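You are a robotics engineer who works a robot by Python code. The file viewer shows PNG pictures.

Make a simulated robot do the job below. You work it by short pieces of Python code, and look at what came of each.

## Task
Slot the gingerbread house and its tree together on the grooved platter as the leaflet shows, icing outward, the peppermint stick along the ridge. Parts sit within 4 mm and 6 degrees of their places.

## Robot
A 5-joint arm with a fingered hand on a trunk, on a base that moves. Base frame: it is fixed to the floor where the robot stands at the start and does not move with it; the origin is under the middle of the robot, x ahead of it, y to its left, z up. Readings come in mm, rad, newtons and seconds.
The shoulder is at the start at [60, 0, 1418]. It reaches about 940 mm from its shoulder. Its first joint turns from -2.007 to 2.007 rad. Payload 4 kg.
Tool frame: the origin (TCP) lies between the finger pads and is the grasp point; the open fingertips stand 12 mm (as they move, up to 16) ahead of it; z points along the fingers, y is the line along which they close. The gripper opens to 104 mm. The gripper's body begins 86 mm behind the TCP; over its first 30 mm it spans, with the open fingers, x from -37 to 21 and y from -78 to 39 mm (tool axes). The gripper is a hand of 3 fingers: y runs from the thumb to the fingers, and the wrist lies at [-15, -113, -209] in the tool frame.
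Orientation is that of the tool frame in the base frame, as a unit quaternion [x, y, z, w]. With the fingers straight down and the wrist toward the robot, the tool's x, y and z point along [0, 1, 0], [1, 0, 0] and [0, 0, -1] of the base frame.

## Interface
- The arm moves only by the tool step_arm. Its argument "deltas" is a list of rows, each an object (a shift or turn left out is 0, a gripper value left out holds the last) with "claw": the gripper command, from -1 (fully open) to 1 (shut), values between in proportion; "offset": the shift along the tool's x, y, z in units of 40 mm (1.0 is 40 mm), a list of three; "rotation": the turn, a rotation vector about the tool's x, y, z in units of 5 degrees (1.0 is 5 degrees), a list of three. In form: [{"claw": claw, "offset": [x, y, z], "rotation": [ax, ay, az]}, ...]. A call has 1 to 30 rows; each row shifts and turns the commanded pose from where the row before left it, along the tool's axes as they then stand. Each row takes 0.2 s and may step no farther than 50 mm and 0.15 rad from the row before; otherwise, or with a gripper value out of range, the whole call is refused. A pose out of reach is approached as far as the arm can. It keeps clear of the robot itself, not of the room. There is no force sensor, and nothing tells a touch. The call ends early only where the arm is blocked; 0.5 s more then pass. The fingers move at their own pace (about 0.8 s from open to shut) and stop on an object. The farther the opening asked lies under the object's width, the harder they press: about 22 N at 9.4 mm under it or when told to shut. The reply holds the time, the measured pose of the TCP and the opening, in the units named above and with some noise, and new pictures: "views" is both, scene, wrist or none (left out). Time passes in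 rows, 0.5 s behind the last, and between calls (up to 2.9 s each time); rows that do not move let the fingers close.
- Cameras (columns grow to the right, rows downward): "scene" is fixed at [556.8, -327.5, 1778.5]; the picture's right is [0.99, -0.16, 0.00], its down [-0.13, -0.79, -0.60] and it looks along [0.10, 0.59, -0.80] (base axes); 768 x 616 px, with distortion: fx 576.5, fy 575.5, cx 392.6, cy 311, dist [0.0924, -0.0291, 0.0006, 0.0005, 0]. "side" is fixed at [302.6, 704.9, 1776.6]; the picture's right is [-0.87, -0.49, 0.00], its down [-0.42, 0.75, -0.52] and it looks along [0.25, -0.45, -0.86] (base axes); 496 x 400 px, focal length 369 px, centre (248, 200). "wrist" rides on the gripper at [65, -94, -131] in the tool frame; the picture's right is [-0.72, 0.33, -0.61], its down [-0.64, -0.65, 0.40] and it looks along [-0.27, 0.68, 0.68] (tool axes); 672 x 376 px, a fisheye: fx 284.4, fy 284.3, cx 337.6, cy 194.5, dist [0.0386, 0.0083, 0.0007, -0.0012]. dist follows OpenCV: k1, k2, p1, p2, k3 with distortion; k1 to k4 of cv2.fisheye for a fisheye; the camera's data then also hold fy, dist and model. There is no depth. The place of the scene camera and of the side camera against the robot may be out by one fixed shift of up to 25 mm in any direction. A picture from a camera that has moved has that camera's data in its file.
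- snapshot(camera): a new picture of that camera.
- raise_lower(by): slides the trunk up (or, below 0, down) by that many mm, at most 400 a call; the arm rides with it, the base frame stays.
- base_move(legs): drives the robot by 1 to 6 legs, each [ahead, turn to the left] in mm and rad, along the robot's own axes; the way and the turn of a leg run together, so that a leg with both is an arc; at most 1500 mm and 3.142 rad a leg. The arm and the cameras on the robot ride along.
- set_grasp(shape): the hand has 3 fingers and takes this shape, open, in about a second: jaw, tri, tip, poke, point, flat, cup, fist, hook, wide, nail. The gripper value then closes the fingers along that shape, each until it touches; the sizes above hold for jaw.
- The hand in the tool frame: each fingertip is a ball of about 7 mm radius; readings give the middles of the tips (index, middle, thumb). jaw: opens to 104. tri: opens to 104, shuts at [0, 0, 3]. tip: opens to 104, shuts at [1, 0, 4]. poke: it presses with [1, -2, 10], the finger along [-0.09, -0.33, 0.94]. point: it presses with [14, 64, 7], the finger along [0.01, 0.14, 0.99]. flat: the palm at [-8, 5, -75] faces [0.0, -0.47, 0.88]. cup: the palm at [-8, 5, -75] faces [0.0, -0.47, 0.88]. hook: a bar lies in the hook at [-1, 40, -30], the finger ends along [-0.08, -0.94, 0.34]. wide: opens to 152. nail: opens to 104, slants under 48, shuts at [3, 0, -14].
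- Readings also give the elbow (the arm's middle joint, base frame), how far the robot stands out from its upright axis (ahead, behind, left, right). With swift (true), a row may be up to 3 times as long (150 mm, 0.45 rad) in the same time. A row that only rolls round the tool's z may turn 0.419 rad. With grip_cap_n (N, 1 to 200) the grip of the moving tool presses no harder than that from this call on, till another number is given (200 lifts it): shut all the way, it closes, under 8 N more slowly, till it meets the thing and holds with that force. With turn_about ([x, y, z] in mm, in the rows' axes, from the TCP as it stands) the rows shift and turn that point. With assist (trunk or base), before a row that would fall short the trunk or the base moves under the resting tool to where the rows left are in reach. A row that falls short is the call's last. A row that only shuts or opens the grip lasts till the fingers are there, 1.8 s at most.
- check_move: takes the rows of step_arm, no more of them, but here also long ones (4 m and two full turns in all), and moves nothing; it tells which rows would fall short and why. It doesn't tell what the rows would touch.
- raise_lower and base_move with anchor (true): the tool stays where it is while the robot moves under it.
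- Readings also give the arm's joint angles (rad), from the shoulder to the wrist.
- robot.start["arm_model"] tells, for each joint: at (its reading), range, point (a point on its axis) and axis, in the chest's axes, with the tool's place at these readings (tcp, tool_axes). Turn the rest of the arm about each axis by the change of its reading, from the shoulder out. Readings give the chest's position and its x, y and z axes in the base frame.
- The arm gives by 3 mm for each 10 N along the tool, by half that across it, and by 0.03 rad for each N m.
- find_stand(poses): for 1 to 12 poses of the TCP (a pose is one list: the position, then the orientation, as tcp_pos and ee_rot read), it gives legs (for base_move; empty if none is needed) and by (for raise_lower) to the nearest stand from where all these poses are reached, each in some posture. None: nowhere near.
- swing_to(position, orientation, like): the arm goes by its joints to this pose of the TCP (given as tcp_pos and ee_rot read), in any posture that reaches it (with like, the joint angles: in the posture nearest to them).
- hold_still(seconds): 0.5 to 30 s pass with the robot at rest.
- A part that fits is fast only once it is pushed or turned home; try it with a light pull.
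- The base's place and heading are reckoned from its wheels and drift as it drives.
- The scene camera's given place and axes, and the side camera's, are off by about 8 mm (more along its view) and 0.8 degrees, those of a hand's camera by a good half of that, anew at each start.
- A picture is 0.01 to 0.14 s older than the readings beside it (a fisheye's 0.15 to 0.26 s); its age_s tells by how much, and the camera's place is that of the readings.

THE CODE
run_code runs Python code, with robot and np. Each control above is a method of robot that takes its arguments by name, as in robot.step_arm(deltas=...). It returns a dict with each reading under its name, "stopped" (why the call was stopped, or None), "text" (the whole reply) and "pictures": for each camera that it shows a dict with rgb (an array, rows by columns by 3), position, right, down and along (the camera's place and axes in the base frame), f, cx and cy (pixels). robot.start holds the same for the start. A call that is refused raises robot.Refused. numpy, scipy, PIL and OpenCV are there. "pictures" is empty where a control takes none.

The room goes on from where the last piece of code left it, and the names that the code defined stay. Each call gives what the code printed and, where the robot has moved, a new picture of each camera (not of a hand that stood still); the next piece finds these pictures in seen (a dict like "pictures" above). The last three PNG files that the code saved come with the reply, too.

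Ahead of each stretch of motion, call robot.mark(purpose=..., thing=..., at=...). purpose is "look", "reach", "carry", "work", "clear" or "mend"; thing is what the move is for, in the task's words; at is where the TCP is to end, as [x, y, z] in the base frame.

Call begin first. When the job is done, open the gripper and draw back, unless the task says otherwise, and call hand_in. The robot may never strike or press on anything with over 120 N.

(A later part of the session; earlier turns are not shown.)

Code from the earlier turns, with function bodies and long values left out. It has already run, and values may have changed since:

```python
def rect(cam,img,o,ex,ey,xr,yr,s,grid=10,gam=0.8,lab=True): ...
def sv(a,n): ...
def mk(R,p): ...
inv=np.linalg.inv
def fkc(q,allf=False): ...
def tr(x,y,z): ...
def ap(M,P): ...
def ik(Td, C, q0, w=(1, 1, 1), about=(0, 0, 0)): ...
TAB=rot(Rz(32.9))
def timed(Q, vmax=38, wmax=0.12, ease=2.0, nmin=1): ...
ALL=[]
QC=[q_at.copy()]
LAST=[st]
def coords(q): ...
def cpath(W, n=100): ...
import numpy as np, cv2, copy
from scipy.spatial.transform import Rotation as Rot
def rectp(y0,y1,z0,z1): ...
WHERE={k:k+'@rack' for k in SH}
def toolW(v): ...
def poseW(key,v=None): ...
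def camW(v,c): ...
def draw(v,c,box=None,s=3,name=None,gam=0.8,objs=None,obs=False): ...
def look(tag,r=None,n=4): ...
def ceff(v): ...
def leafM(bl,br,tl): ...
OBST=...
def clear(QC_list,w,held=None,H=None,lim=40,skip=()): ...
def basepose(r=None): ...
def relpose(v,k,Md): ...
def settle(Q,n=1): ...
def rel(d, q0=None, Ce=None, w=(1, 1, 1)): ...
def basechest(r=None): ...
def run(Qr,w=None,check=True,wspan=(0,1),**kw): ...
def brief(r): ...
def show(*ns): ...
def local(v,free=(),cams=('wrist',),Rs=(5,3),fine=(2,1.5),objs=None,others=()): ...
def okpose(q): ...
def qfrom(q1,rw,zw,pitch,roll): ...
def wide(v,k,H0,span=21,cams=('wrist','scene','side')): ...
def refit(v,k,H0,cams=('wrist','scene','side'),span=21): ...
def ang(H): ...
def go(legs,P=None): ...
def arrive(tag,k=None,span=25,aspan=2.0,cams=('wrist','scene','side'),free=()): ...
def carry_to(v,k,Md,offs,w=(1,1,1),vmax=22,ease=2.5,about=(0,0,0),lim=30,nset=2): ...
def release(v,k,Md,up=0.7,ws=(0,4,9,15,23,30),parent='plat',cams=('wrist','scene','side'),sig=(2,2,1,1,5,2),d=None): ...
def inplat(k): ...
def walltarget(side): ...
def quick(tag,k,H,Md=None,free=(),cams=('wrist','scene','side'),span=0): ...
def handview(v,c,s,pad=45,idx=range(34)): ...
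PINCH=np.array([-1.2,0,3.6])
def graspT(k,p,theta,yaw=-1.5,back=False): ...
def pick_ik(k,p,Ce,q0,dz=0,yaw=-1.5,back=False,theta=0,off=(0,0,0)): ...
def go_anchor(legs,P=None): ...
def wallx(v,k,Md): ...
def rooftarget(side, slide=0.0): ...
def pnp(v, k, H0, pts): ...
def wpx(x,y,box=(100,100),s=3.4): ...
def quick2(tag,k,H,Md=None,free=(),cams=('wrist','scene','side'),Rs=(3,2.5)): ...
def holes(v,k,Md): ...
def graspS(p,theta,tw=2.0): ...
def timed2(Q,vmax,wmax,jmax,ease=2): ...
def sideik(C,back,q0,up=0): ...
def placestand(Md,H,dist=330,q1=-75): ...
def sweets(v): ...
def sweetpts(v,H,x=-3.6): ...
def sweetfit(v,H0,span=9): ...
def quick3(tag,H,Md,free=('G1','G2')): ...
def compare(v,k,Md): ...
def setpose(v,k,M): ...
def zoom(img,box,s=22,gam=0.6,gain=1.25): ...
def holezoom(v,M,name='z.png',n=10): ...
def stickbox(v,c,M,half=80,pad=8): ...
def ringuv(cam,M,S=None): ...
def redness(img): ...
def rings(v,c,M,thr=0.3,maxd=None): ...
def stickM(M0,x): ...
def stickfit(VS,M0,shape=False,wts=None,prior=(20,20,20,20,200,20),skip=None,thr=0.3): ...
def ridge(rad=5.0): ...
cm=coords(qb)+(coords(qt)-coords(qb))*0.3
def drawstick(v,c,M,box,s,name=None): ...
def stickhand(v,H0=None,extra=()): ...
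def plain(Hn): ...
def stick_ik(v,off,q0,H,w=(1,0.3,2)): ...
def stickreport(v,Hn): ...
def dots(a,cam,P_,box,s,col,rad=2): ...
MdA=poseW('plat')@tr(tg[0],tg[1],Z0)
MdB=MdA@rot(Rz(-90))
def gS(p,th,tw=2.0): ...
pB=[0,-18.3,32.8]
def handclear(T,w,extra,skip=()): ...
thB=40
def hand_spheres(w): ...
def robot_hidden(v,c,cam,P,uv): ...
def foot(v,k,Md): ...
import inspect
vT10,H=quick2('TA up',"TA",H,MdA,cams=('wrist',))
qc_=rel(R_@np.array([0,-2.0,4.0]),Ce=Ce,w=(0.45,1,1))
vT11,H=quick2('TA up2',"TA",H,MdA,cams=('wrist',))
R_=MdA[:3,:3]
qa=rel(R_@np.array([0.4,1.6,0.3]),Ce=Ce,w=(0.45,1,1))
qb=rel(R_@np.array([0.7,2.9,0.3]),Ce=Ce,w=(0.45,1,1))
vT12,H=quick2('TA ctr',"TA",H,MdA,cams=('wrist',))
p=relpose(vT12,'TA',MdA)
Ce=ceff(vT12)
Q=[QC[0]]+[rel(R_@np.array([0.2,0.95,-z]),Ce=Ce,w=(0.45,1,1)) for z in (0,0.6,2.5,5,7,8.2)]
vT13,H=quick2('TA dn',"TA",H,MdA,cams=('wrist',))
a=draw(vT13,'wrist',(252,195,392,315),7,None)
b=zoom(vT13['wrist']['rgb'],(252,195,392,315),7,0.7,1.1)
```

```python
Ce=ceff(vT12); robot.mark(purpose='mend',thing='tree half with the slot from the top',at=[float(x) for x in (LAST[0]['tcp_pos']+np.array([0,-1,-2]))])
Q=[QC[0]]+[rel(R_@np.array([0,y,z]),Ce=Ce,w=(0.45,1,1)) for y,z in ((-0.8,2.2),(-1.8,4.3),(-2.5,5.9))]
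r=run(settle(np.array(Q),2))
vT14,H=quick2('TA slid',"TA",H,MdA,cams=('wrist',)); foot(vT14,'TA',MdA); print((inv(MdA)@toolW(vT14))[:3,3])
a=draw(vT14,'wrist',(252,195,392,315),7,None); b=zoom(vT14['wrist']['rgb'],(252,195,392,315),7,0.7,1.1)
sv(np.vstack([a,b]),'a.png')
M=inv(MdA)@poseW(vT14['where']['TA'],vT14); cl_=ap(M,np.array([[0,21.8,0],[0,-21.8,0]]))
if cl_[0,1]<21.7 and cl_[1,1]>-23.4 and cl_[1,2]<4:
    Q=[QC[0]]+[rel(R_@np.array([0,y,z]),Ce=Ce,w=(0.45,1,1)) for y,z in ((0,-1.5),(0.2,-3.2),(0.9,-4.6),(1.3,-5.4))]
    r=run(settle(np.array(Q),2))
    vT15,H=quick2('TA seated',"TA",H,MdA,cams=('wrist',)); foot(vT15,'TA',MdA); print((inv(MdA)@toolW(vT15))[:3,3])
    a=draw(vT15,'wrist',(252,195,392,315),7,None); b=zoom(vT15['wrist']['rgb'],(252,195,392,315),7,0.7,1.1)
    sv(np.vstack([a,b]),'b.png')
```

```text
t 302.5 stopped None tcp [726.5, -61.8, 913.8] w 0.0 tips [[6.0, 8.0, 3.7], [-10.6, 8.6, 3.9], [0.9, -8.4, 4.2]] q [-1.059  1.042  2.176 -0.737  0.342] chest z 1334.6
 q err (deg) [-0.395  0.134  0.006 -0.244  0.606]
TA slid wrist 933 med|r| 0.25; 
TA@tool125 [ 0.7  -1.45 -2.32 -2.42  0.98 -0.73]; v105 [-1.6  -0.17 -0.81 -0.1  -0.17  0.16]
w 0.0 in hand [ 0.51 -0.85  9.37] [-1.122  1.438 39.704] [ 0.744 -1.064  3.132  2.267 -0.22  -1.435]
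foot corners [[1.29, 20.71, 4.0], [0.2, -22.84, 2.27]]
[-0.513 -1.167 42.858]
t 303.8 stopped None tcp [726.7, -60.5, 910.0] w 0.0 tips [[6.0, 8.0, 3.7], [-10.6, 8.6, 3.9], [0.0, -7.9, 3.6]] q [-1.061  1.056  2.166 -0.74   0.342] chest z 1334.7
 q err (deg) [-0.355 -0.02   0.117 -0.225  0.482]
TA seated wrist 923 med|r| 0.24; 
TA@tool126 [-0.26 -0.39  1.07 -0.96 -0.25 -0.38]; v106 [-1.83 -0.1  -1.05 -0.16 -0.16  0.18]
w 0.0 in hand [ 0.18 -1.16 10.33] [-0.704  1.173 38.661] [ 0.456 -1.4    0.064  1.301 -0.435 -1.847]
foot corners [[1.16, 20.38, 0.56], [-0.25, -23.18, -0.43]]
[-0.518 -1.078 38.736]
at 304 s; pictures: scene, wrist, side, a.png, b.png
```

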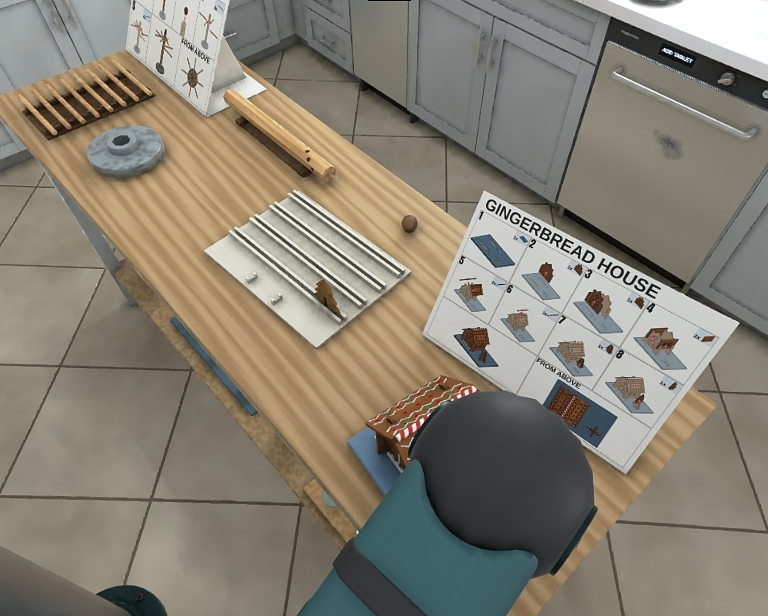

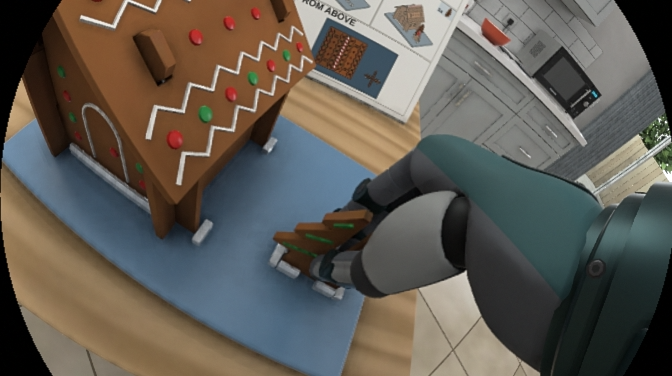

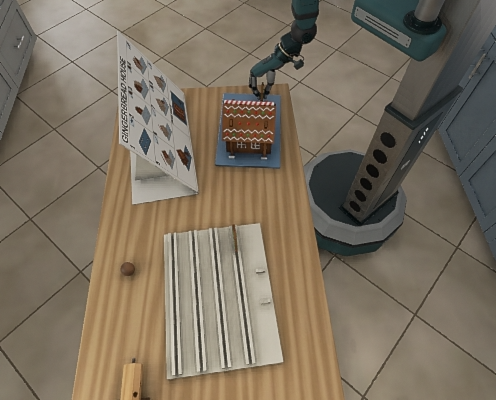

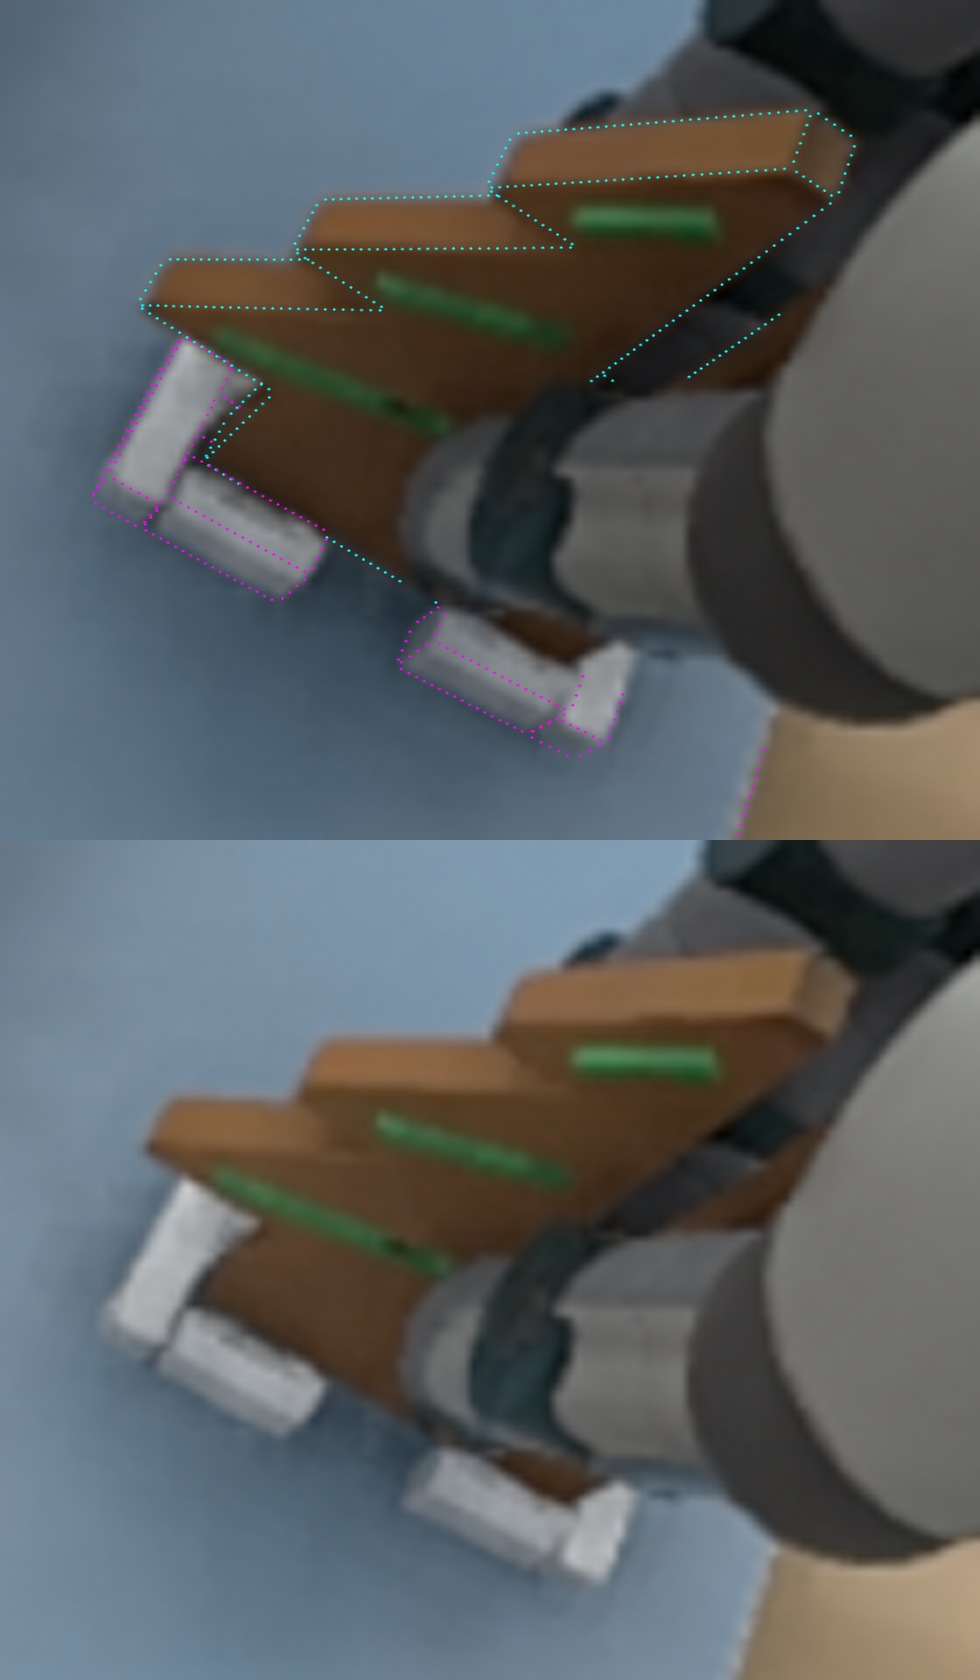

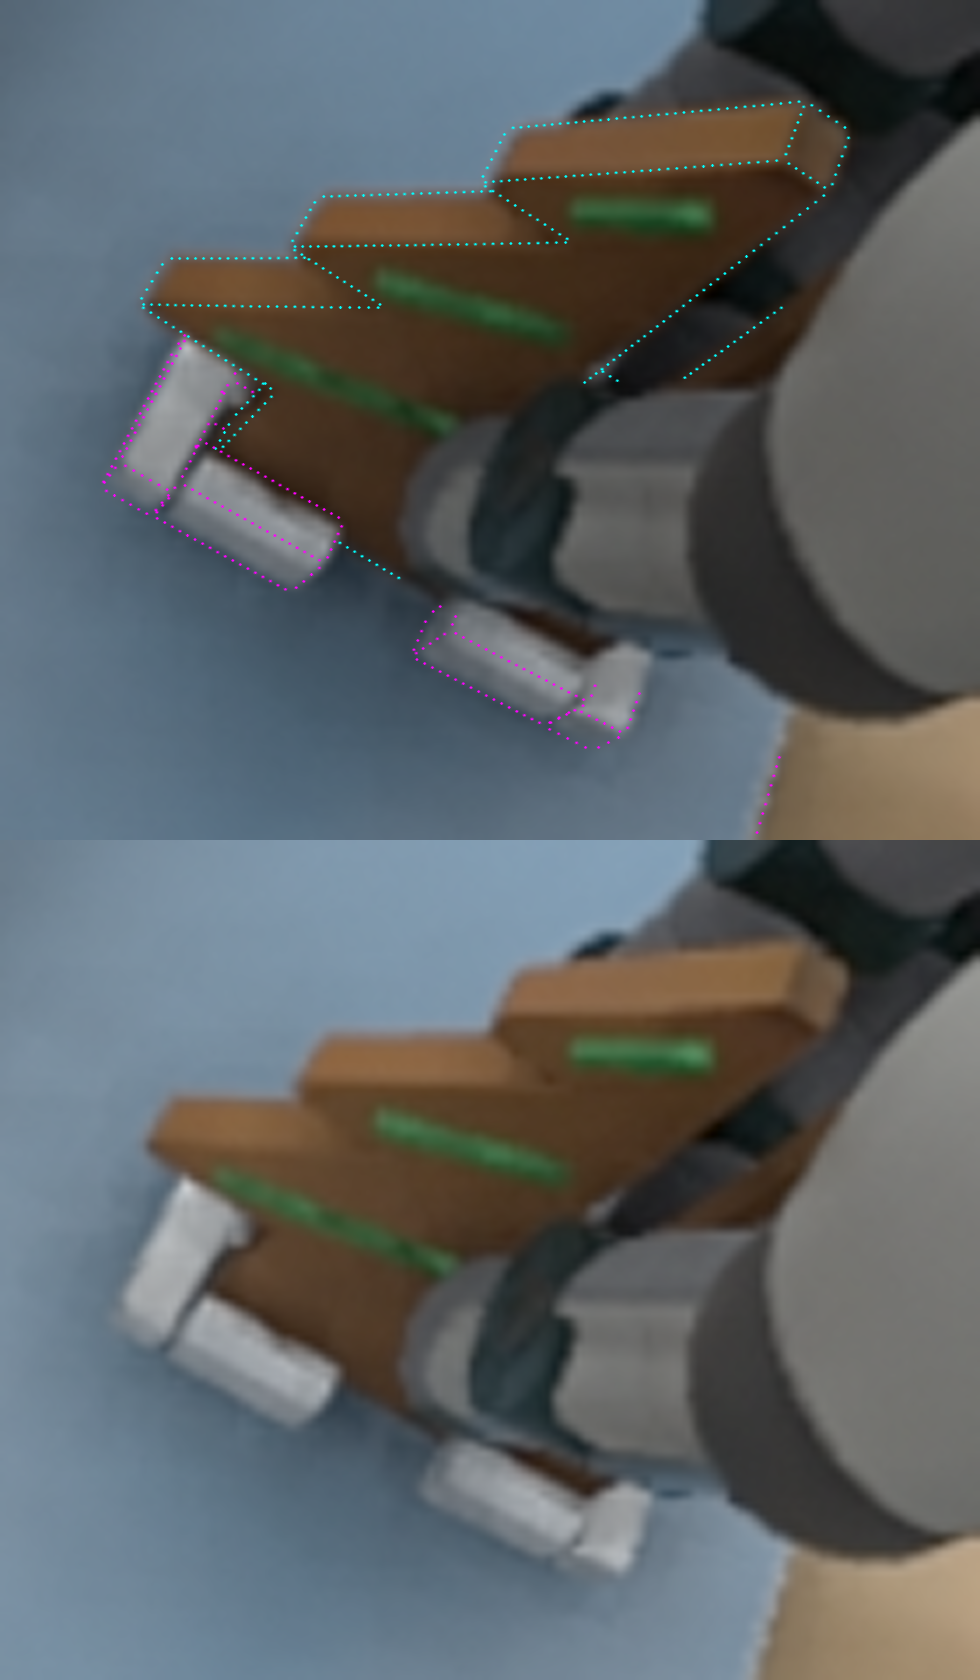

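```python
robot.mark(purpose='clear',thing='tree half with the slot from the top',at=[float(x) for x in LAST[0]['tcp_pos']])
vT16=release(vT15,'TA',MdA,up=0.3,ws=(0,4,9,15,21),cams=('wrist',),sig=(1.5,1.5,0.7,1.5,5,2))
foot(vT16,'TA',MdA)
a=draw(vT16,'wrist',(252,175,412,315),6,None); b=zoom(vT16['wrist']['rgb'],(252,175,412,315),6,0.7,1.1)
sv(np.vstack([a,b]),'a.png')
```

```text
t 305.9 stopped None tcp [726.7, -60.3, 909.8] w 19.9 tips [[6.5, 16.3, 4.6], [-11.7, 16.9, 3.5], [0.4, -18.1, 2.6]] q [-1.061  1.056  2.166 -0.74   0.344] chest z 1334.7
TA released wrist 909 med|r| 0.26; 
TA@plat127 [-0.88  0.01 -0.4  -1.83  0.13  1.29]; v107 [-1.82 -0.01 -1.08 -0.17 -0.14  0.14]
now [-0.42  -1.354 -0.339 -0.534 -0.291 -0.566]
foot corners [[-0.2, 20.44, -0.54], [-0.64, -23.15, -0.14]]
at 306 s; pictures: scene, wrist, side, a.png
```

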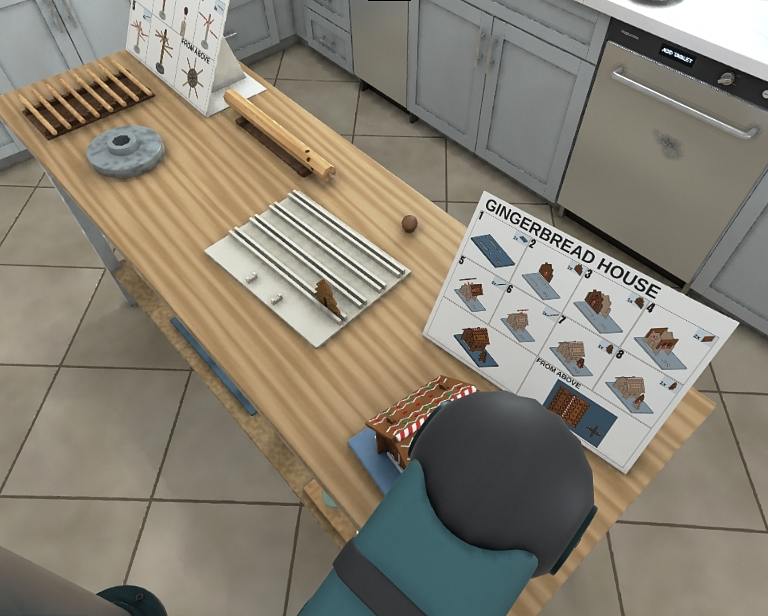

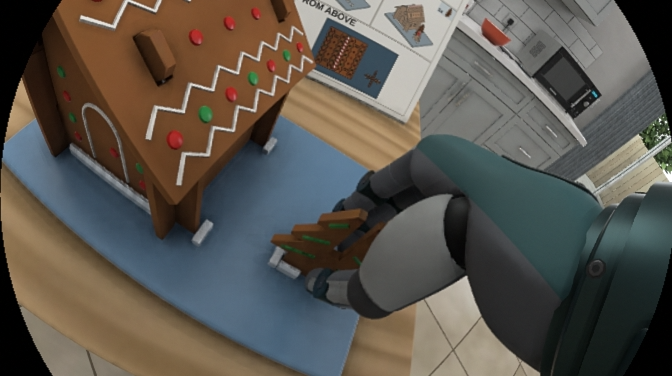

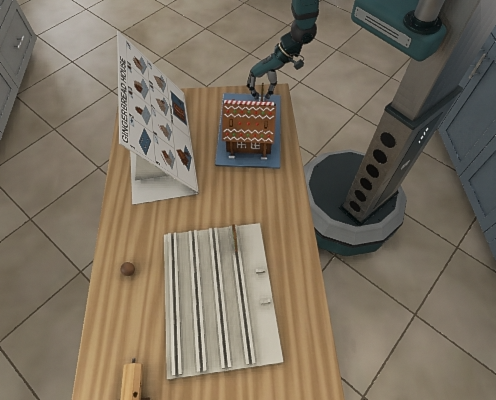

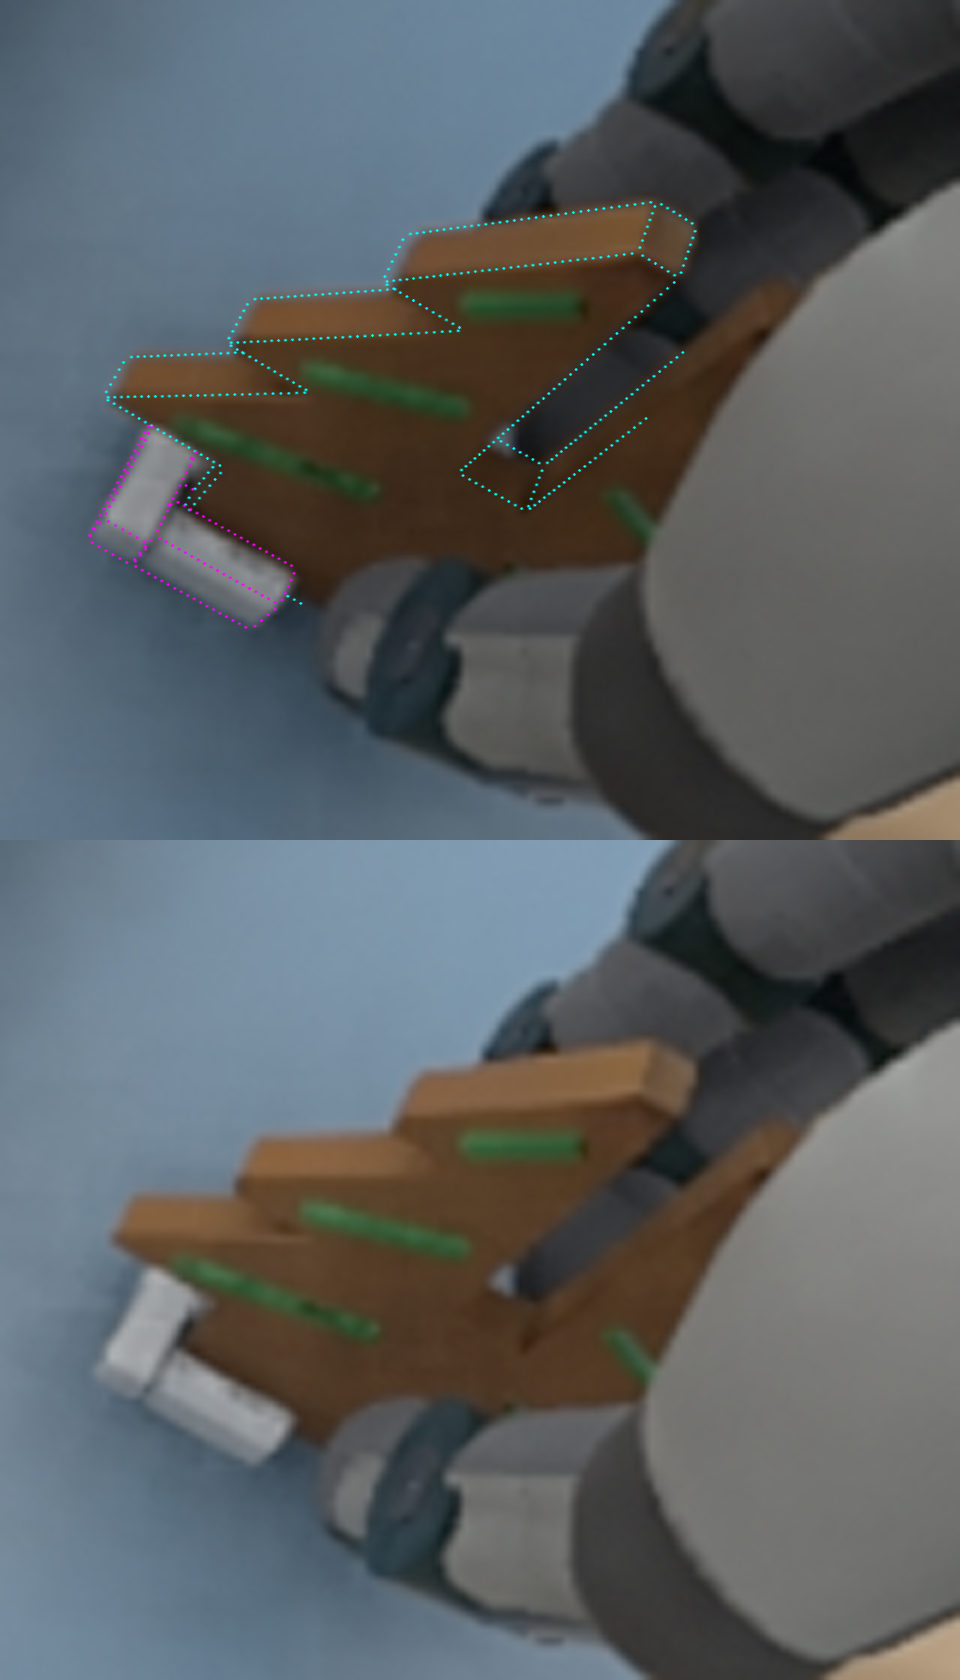

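```python
print(PINCH,pB,thB, OBST)
MB=poseW(WHERE['TB']); print((inv(TAB)@MB).round(2)); print(WHERE)
```

```text
[-1.2  0.   3.6] [0, -18.3, 32.8] 40 {'leaflet': (array([[  0.664,  -0.648,   0.374, 978.195],
       [  0.564,   0.762,   0.318, -28.19 ],
       [ -0.491,   0.   ,   0.871, 862.   ],
       [  0.   ,   0.   ,   0.   ,   1.   ]]), [(-4, 150, [array([[420.524,   0.   ],
       [420.524, 298.847],
       [ -5.   , 298.847],
       [ -5.   ,   0.   ]])], 1)]), 'leaflet2': (array([[   0.758,   -0.543,    0.362,  279.822],
       [   0.49 ,    0.84 ,    0.234, 1062.376],
       [  -0.431,    0.   ,    0.902,  862.   ],
       [   0.   ,    0.   ,    0.   ,    1.   ]]), [(-4, 150, [array([[420.   ,   0.   ],
       [420.   , 301.998],
       [ -5.   , 301.998],
       [ -5.   ,   0.   ]])], 1)]), 'table': (array([[ 0.84 , -0.543,  0.   ,  0.   ],
       [ 0.543,  0.84 ,  0.   ,  0.   ],
       [ 0.   ,  0.   ,  1.   ,  0.   ],
       [ 0.   ,  0.   ,  0.   ,  1.   ]]), [(432, 1028, [array([[1155.  ,  700.  ],
       [1155.  ,  862.53],
       [-585.  ,  862.53],
       [-585.  ,  700.  ]])], 1)]), 'pole': (array([[ 0.84 , -0.543,  0.   ,  0.   ],
       [ 0.543,  0.84 ,  0.   ,  0.   ],
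       [ 0.   ,  0.   ,  1.   ,  0.   ],
       [ 0.   ,  0.   ,  0.   ,  1.   ]]), [(860, 925, [array([[720.  , 862.53],
       [720.  , 922.53],
       [290.  , 922.53],
       [290.  , 862.53]])], 1)]), 'disc': (array([[ 0.84 , -0.543,  0.   ,  0.   ],
       [ 0.543,  0.84 ,  0.   ,  0.   ],
       [ 0.   ,  0.   ,  1.   ,  0.   ],
       [ 0.   ,  0.   ,  0.   ,  1.   ]]), [(490, 670, [array([[810.  , 862.53],
       [810.  , 932.53],
       [620.  , 932.53],
       [620.  , 862.53]])], 1)]), 'pegs': (array([[ 0.84 , -0.543,  0.   ,  0.   ],
       [ 0.543,  0.84 ,  0.   ,  0.   ],
       [ 0.   ,  0.   ,  1.   ,  0.   ],
       [ 0.   ,  0.   ,  0.   ,  1.   ]]), [(470, 770, [array([[1100.  ,  862.53],
       [1100.  ,  907.53],
       [ 890.  ,  907.53],
       [ 890.  ,  862.53]])], 1)]), 'stick': (array([[  -0.437,   -0.899,    0.007,  676.492],
       [   0.899,   -0.437,    0.004,   46.033],
       [  -0.   ,    0.008,    1.   , 1026.605],
       [   0.   ,    0.   ,    0.   ,    1.   ]]), [(-4.5, 4.5, [array([[ 70. ,  -4.5],
       [ 70. ,   4.5],
       [-70. ,   4.5],
       [-70. ,  -4.5]])], 1)])}
[[  1.    -0.07   0.   653.71]
 [  0.07   1.    -0.    24.39]
 [ -0.     0.     1.   867.95]
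 [  0.     0.     0.     1.  ]]
{'G1': 'G1@plat90', 'G2': 'G2@plat91', 'W1': 'W1@plat75', 'W2': 'W2@plat76', 'R1': 'R1@plat111', 'R2': 'R2@plat112', 'TA': 'TA@plat127', 'TB': 'TB@rack', 'rack': 'rack', 'plat': 'plat'}
at 306 s; pictures: none, as the robot has not moved
```

```python
Ce=ceff(vT16); MB=poseW(WHERE['TB'])
Tg=MB@gS(pB,thB)
q0=np.array([-1.66,0.9,1.7,-0.5,1.2])
for w in [(1,0.001,1),(1,1,1)]:
    qg,e=ik(Tg,Ce,q0,w=w,about=PINCH); print(w,np.degrees(qg).round(1),e.round(2))
qg,e=ik(Tg,Ce,q0,w=(1,0.001,1),about=PINCH)
print((inv(MB)@Ce@fkc(qg)).round(2))
print(handclear(Ce@fkc(qg),22,{},skip=('TB',)), handclear(Ce@fkc(qg),4,{},skip=('TB',)))
print('now',(inv(TAB)@Ce@fkc(QC[0])).round(2), coords(QC[0]),coords(qg))
print('base',basepose(), 'chest',(inv(TAB)@Ce)[:3,3])
# where the camera is at grasp and at placing
MA=poseW(WHERE['TA']); print('MdB old',(inv(MdA)@MdB).round(2))
```

```text
(1, 0.001, 1) [-96.4  91.8  43.8  -5.8  54.4] [-0.   -0.    0.   -0.   -1.23  0.  ]
(1, 1, 1) [-96.4  91.8  44.5  -7.3  55.1] [-0.   -0.   -0.   -0.47 -0.27  0.19]
[[  0.03   1.    -0.     0.04]
 [  0.78  -0.03   0.63 -19.62]
 [  0.63  -0.02  -0.78  36.36]
 [  0.     0.     0.     1.  ]]
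{'table': (24.3, 11), 'rack': (6.4, 11)} {'table': (24.5, 11), 'rack': (4.8, 11)}
now [[   0.14    0.99    0.02  540.92]
 [   0.97   -0.14    0.2  -479.65]
 [   0.2    -0.01   -0.98  910.23]
 [   0.      0.      0.      1.  ]] [ 256.907  399.306 -425.328    2.484    0.334] [ -64.744  779.161 -432.372    2.266    0.949]
base [  64.321 -514.364  -53.456] chest [  66.124 -511.167 1334.399]
MdB old [[ 0.  1.  0. -0.]
 [-1.  0.  0.  0.]
 [ 0.  0.  1.  0.]
 [ 0.  0.  0.  1.]]
at 306 s; pictures: none, as the robot has not moved
```

```python
Tg=Ce@fkc(qg)
qp,e=ik(Tg@tr(0,0,-55),Ce,qg,w=(1,0.3,1),about=PINCH); print(np.degrees(qp).round(1),e.round(2))
def cw(P,pitch,roll): return ('c',np.r_[ap(inv(Ce)@TAB,np.array(P,float)),pitch,roll])
c0=coords(QC[0]); cp=coords(qp); P0=(inv(TAB)@Ce@fkc(QC[0]))[:3,3]; Pp=(inv(TAB)@Ce@fkc(qp))[:3,3]; print(P0,Pp,c0[3:],cp[3:])
q1=rel([0,0,35],Ce=Ce,w=(0.45,1,1)); q2=rel([0,0,75],Ce=Ce,w=(0.45,1,1))
print(coords(q1)[3:],coords(q2)[3:])
W=[QC[0],q1,q2,cw((541,-440,1058),2.46,0.40),cw((556,-330,1092),2.42,0.56),cw((600,-185,1062),2.35,0.76),cw((640,-75,990),2.28,0.91),qp]
Qd=cpath(W,160); Qr=timed(Qd,vmax=44,wmax=0.13,ease=2.5); print(len(Qr))
print(clear([(q,Ce) for q in Qr],21,lim=45)); print(np.degrees(Qr[[0,5,10,15,-1]]).round(0))
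print(clear([(q,Ce) for q in Qr[5:]],30,lim=45))
```

```text
[-94.4  79.9  60.4  -9.2  51.8] [-0.   -0.   -0.   -0.35 -2.43  0.15]
[ 540.924 -479.647  910.226] [657.671 -29.399 947.218] [2.484 0.334] [2.29  0.904]
[2.484 0.334] [2.484 0.334]
19
{'hand-table': (34.3, 0, 11), 'hand-TA': (7.7, 0, 11), 'hand-plat': (18.0, 0, 11), 'hand-TB': (25.5, 18, 0)}
[[-60.  60. 124. -42.  19.]
 [-65.  33. 135. -27.  23.]
 [-84.  41. 115. -20.  40.]
 [-93.  70.  76. -16.  52.]
 [-94.  80.  60.  -9.  52.]]
{'hand-TB': (27.9, 13, 0)}
at 306 s; pictures: none, as the robot has not moved
```

```python
print(clear([(q,Ce) for q in Qd[:60:2]],21,lim=45))
def tcpat(q):
    # TCP in the base frame for joints q, from the last reading
    r=LAST[0]; Tn=mk(Rot.from_quat(r['ee_rot']).as_matrix(),np.array(r['tcp_pos'])); return [float(x) for x in (Tn@inv(fkc(QC[0]))@fkc(q))[:3,3].round(0)]
Qr=settle(Qr,1)
# first the way up (clear), then the reach; one flowing call
robot.mark(purpose='reach',thing='tree half with the slot from the bottom',at=tcpat(qg))
r=run(Qr,w=27,wspan=(0.3,0.7))
vB1=look('TB pre'); local(vB1,cams=('wrist','scene','side'),Rs=(6,4))
draw(vB1,'wrist',(100,60,520,376),3,'a.png')
print((inv(MB)@toolW(vB1)).round(2)); print((inv(MB)@Ce@fkc(qp)).round(2))
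```

```text
{'hand-table': (34.3, 0, 11), 'hand-TA': (7.7, 0, 11), 'hand-plat': (18.0, 0, 11)}
t 310.2 stopped None tcp [550.9, 369.7, 947.9] w 26.0 tips [[6.0, 19.9, 4.5], [-11.0, 19.6, 4.5], [-0.5, -20.9, 2.8]] q [-1.651  1.391  1.056 -0.162  0.911] chest z 1334.6
 q err (deg) [-0.185 -0.249  0.071 -0.124  0.429]
TB pre wrist 1796 med|r| 0.08; TB pre scene 1212 med|r| 0.21; TB pre side 804 med|r| 0.18; 
v108 [-1.63  0.43 -1.06 -0.07  0.01  0.11]
[[  0.04   1.     0.    -0.92]
 [  0.8   -0.03   0.6  -54.42]
 [  0.6   -0.02  -0.8   80.48]
 [  0.     0.     0.     1.  ]]
[[  0.04   1.     0.     0.07]
 [  0.8   -0.03   0.59 -53.91]
 [  0.59  -0.02  -0.81  79.29]
 [  0.     0.     0.     1.  ]]
at 310 s; pictures: scene, wrist, side, a.png
```

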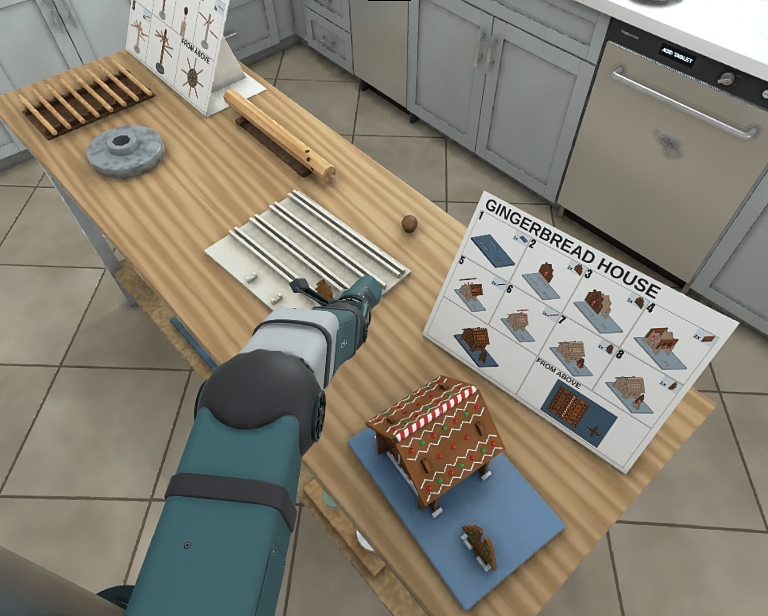

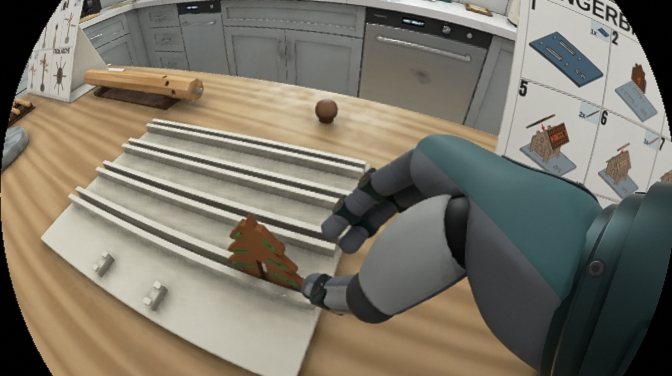

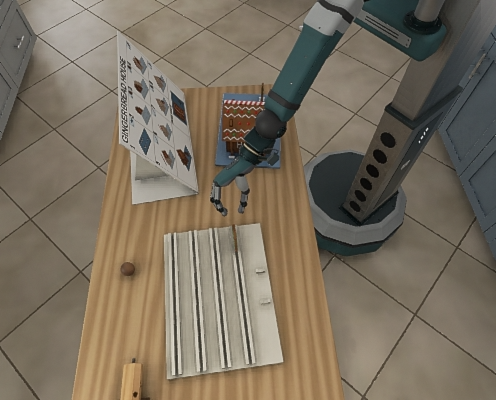

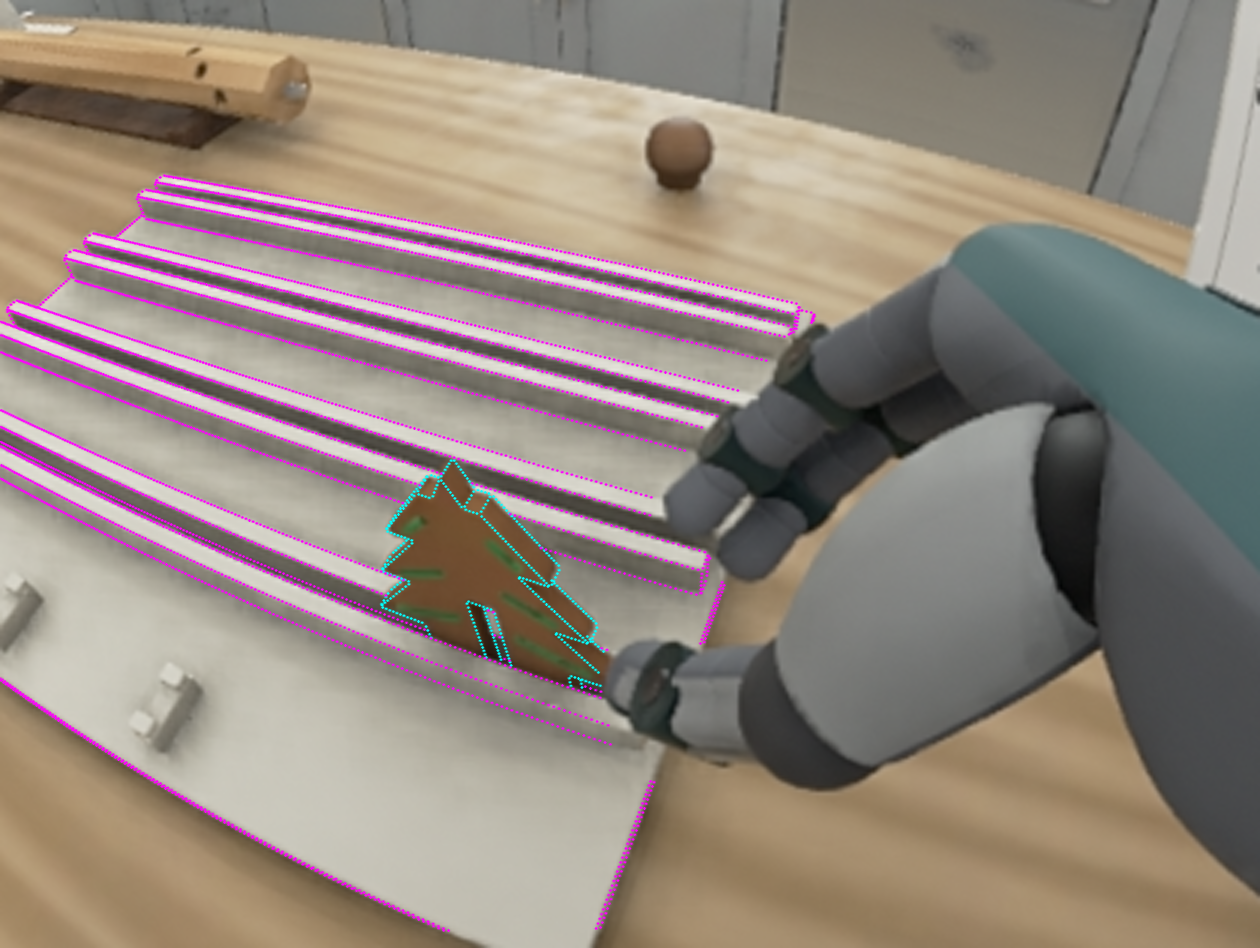

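```python
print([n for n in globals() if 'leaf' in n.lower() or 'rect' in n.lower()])
# which stored views saw the back faces of the tree halves?
for v in ALL:
    for k in ('TA','TB'):
        try:
            M=poseW(v['where'][k],v); C=camW(v,'wrist'); p=ap(inv(M),C[:3,3])
            if p[0]>15: print(v['id'],v['tag'],k,p.round(0))
        except Exception as e: pass
for c in ('scene','side'):
    for k in ('TA','TB'): print(c,k,ap(inv(poseW(vB1['where'][k],vB1)),camW(vB1,c)[:3,3]).round(0))
import os; print(os.listdir('.'))
```

```text
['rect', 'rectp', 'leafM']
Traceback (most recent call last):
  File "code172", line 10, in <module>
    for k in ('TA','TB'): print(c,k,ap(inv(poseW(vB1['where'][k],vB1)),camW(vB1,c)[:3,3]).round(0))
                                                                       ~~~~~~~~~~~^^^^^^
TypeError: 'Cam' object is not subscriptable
at 310 s; pictures: none, as the robot has not moved
```

```python
cm=camW(vB1,'wrist'); print(vars(cm).keys()); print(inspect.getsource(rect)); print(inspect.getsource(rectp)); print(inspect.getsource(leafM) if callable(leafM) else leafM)
```

```text
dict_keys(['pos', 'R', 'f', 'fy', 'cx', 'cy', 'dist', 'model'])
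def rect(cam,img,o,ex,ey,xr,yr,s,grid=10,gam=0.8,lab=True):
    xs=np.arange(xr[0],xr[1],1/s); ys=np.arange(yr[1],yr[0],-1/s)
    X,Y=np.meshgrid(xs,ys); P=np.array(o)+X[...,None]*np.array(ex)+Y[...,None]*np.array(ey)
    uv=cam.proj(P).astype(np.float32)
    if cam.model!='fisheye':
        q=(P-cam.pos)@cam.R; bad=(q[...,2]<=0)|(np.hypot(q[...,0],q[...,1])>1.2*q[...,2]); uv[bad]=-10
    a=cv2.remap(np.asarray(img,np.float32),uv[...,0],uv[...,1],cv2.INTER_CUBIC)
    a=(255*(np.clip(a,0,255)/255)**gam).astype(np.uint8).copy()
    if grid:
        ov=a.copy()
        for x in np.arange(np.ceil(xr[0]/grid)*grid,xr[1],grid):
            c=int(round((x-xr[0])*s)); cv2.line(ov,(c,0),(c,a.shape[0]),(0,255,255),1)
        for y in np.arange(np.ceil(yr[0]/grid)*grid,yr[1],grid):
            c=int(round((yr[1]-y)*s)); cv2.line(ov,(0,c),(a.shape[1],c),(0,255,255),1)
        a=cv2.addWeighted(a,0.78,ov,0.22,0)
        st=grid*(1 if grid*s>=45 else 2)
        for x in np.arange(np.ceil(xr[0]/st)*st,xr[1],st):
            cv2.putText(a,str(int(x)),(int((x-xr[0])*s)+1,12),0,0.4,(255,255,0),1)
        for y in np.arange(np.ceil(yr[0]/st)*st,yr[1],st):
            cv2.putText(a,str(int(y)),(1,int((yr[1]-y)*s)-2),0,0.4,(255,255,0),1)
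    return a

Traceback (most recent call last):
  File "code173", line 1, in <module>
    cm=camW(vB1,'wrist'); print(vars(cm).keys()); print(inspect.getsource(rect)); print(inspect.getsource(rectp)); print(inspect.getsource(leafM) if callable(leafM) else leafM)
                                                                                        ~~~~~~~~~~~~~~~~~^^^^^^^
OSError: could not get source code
at 310 s; pictures: none, as the robot has not moved
```

```python
ML=OBST['leaflet'][0]
for v in ALL:
    try: C=camW(v,'wrist')
    except Exception as e: continue
    for k in ('TA','TB'):
        M=poseW(v['where'][k],v); p=ap(inv(M),C.pos)
        if p[0]>10: print(v['id'],v['tag'],k,p.round(0))
for c in ('scene','side'):
    for k in ('TA','TB'): print(c,k,ap(inv(poseW(vB1['where'][k],vB1)),camW(vB1,c).pos).round(0))
L=[]
for v in ALL:
    try: C=camW(v,'wrist')
    except Exception: continue
    P=ap(ML,np.array([0,100,100.])); q=(P-C.pos)@C.R; L.append((np.linalg.norm(q),np.degrees(np.arccos(q[2]/np.linalg.norm(q))),v['id'],v['tag'],C.proj(P[None])[0].round(0)))
for l in sorted(L,key=lambda x:x[0])[:25]: print(l)
a=rect(camW(vB1,'scene'),vB1['scene']['rgb'],ML[:3,3],-ML[:3,1],ML[:3,2],(-425,0),(0,300),4,grid=0); sv(a,'a.png')
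```

```text
2 C TA [ 66.  -4. 411.]
2 C TB [ 65. 256. 411.]
3 D TA [ 67.  -3. 332.]
3 D TB [ 66. 256. 332.]
4 G1 open TA [ 73.  -1. 273.]
4 G1 open TB [ 72. 258. 273.]
5 G1 shut TA [ 73.  -2. 273.]
5 G1 shut TB [ 72. 258. 273.]
6 G1 lifted TA [ 75.  -0. 406.]
6 G1 lifted TB [ 74. 259. 406.]
8 G1 over platter TA [  22. -639.  392.]
8 G1 over platter TB [  27. -380.  392.]
9 G1 above groove TA [  33. -679.  289.]
9 G1 above groove TB [  39. -420.  289.]
10 G1 in rails TA [  33. -679.  286.]
10 G1 in rails TB [  39. -419.  286.]
11 again TA [  33. -679.  286.]
11 again TB [  39. -419.  286.]
12 settled TA [  34. -679.  284.]
12 settled TB [  40. -420.  284.]
13 G1 in groove TA [  35. -681.  279.]
13 G1 in groove TB [  41. -422.  279.]
14 G1 in groove 2 TA [  34. -682.  280.]
14 G1 in groove 2 TB [  40. -423.  280.]
15 G1 seated TA [  32. -680.  277.]
15 G1 seated TB [  38. -421.  277.]
16 G1 released TA [  31. -682.  275.]
16 G1 released TB [  37. -423.  275.]
17 over G2 TA [  79. -208.  336.]
17 over G2 TB [ 80.  51. 336.]
18 G2 shut TA [  77. -206.  280.]
18 G2 shut TB [ 78.  53. 280.]
43 after flip TA [ 407. -950.  413.]
43 after flip TB [ 416. -688.  413.]
44 at W2 TA [ 147. -127.  409.]
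44 at W2 TB [148. 133. 409.]
45 over W2 TA [ 147. -128.  276.]
45 over W2 TB [147. 132. 276.]
46 astride W2 TA [ 142. -128.  196.]
46 astride W2 TB [142. 132. 195.]
47 W2 gripped TA [ 142. -128.  196.]
47 W2 gripped TB [142. 132. 196.]
48 W2 lifted TA [ 141. -128.  329.]
48 W2 lifted TB [142. 132. 329.]
59 astride R1 TA [  15. -208.  246.]
59 astride R1 TB [ 16.  50. 245.]
60 R1 gripped TA [  17. -209.  239.]
60 R1 gripped TB [ 18.  50. 239.]
68 before R2 TA [ 23. 209.  73.]
68 before R2 TB [ 20. 468.  73.]
69 astride R2 TA [ 22. 180.  48.]
69 astride R2 TB [ 20. 439.  47.]
70 R2 gripped TA [ 23. 179.  46.]
70 R2 gripped TB [ 20. 438.  46.]
71 R2 test lift TA [ 22. 181.  77.]
71 R2 test lift TB [ 20. 440.  77.]
72 R2 lifted TA [ 22. 180. 194.]
72 R2 lifted TB [ 19. 439. 194.]
scene TA [-228. -128.  910.]
scene TB [-400. -569.  912.]
side TA [ -4. 915. 912.]
side TB [ 18. 413. 907.]
(np.float64(235.10054858694158), np.float64(78.58189030882858), 16, 'G1 released', array([ 54., 512.]))
(np.float64(236.2480247250701), np.float64(78.3647781790322), 15, 'G1 seated', array([ 52., 508.]))
(np.float64(236.52764886562278), np.float64(78.19382670716777), 13, 'G1 in groove', array([ 48., 503.]))
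(np.float64(237.39182547689927), np.float64(77.94096353634764), 14, 'G1 in groove 2', array([ 55., 507.]))
(np.float64(242.1715799159621), np.float64(77.57855071667551), 12, 'settled', array([ 50., 500.]))
(np.float64(243.98499068350625), np.float64(77.42153764193696), 11, 'again', array([ 51., 500.]))
(np.float64(244.00050167541312), np.float64(77.42292421283216), 10, 'G1 in rails', array([ 51., 500.]))
(np.float64(247.01564548929625), np.float64(77.04708398374903), 9, 'G1 above groove', array([ 53., 498.]))
(np.float64(338.8490112508239), np.float64(46.621804826647235), 63, 'R1 seated', array([147.,  52.]))
(np.float64(338.98041860417567), np.float64(46.65128136277847), 64, 'R1 released', array([146.,  52.]))
(np.float64(350.6488206948072), np.float64(45.74493174402554), 62, 'R1 over tabs', array([157.,  47.]))
(np.float64(351.76975078245397), np.float64(71.89641210793188), 8, 'G1 over platter', array([ 54., 454.]))
(np.float64(357.8187339069683), np.float64(53.106317004676136), 42, 'W1 released', array([518., 401.]))
(np.float64(357.95855376047183), np.float64(53.07038195658726), 41, 'W1 seated', array([517., 401.]))
(np.float64(361.4734996031011), np.float64(43.88071270253862), 61, 'R1 over slope', array([173.,  43.]))
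(np.float64(365.4101031033986), np.float64(51.3565261437245), 40, 'W1 deep', array([501., 402.]))
(np.float64(371.3625622984187), np.float64(64.72544594732545), 56, 'W2 released', array([449., 517.]))
(np.float64(372.21496022356405), np.float64(64.71302255824237), 55, 'W2 down', array([449., 517.]))
(np.float64(381.9182253919205), np.float64(63.24328590764922), 54, 'W2 engaged', array([413., 518.]))
(np.float64(382.416717511698), np.float64(48.48026650654837), 39, 'W1 astride', array([473., 402.]))
(np.float64(392.5681959871719), np.float64(53.36369741367188), 90, 'stick released', array([424., 456.]))
(np.float64(392.6010968846182), np.float64(53.3981812006389), 89, 'stick in groove', array([424., 456.]))
(np.float64(394.9652720653093), np.float64(61.11762834746186), 53, 'W2 in slots', array([387., 510.]))
(np.float64(397.72112822224494), np.float64(34.044782015154574), 107, 'TA released', array([375.,  27.]))
(np.float64(397.9688039733488), np.float64(34.058155862287286), 106, 'TA seated', array([375.,  27.]))
at 310 s; pictures: a.png
```

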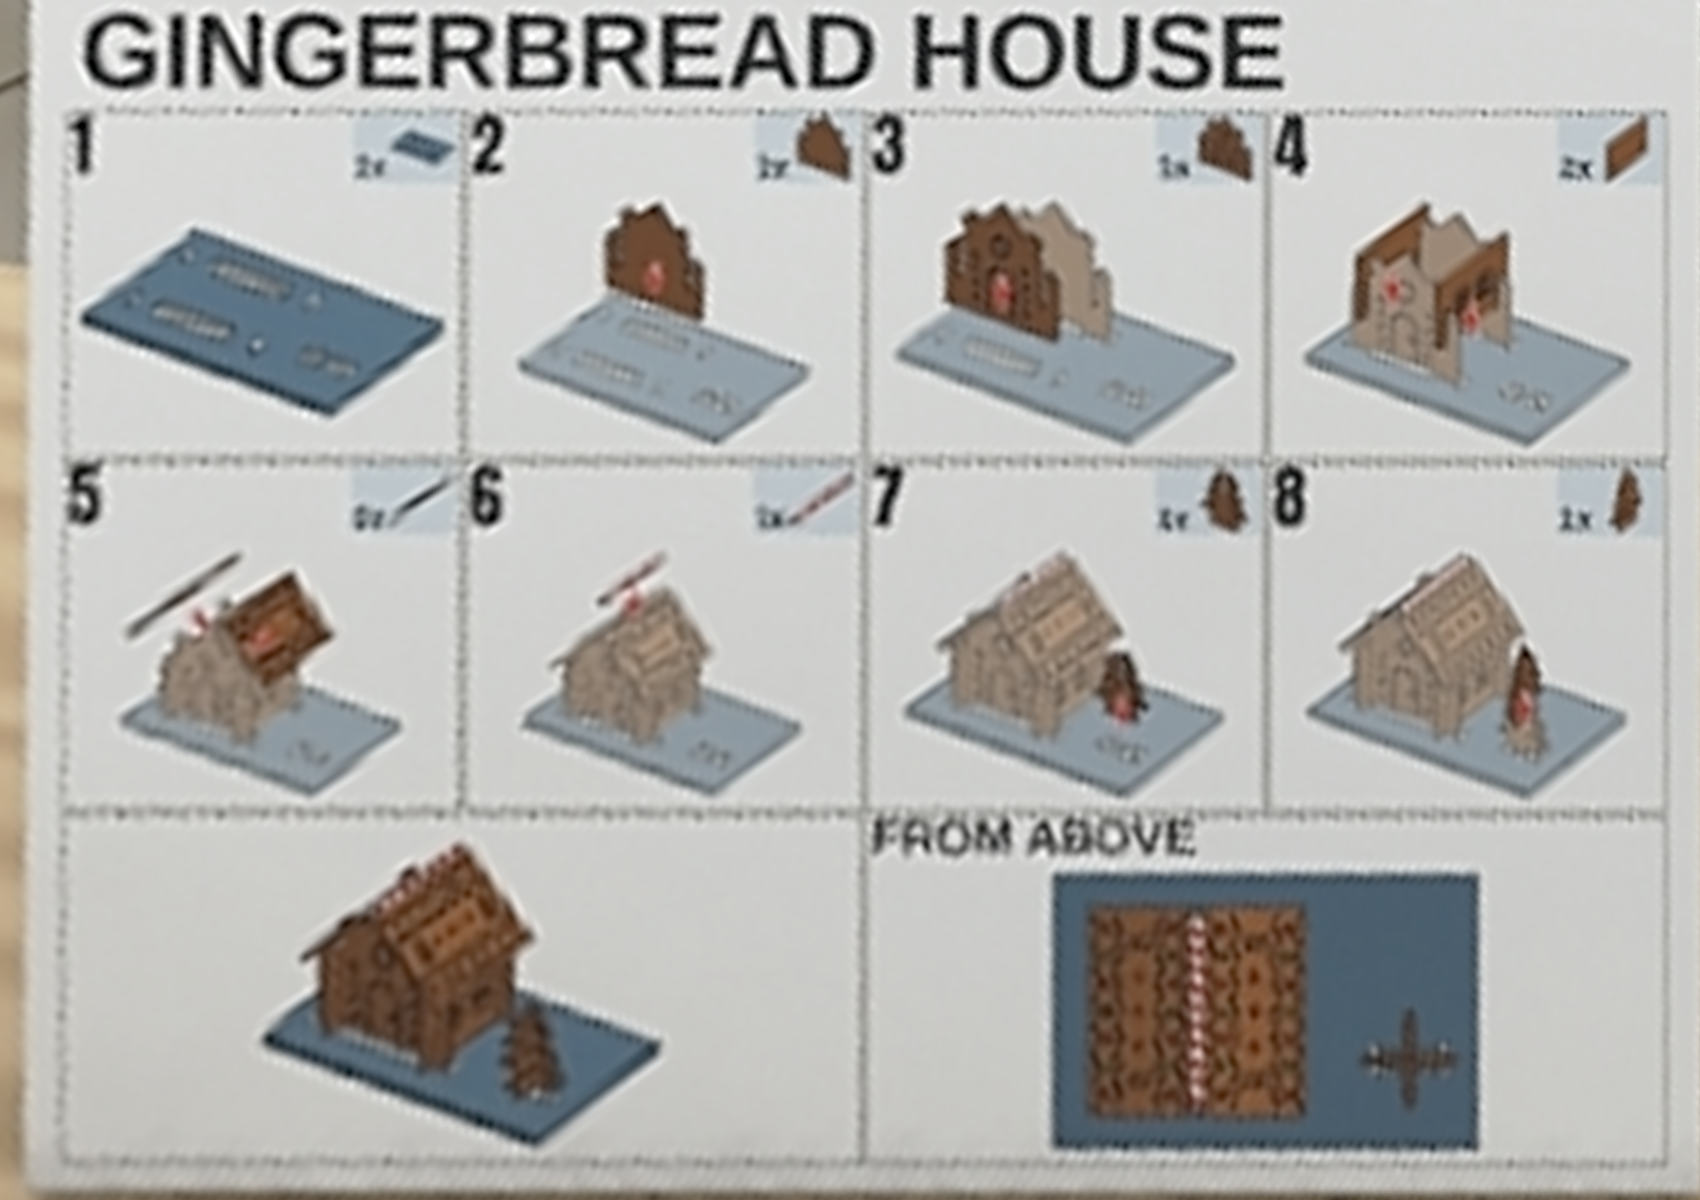

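```python
ims=[]
byid={v['id']:v for v in ALL}
for i,k in ((46,'TB'),(46,'TA'),(45,'TB'),(44,'TB'),(44,'TA'),(48,'TB')):
    v=byid[i]; M=poseW(v['where'][k],v); C=camW(v,'wrist')
    print(i,k,C.proj(ap(M,np.array([[3,0,45.]]))).round(0))
    ims.append(rect(C,v['wrist']['rgb'],ap(M,np.array([2.85,0,0])),M[:3,1],M[:3,2],(-50,50),(-5,105),5,grid=0,gam=0.6))
sv(np.vstack([np.hstack(ims[:3]),np.hstack(ims[3:])]),'a.png')
```

```text
46 TB [[129.   4.]]
46 TA [[362. 240.]]
45 TB [[118.  68.]]
44 TB [[104. 136.]]
44 TA [[244. 268.]]
48 TB [[105. 107.]]
at 310 s; pictures: a.png
```

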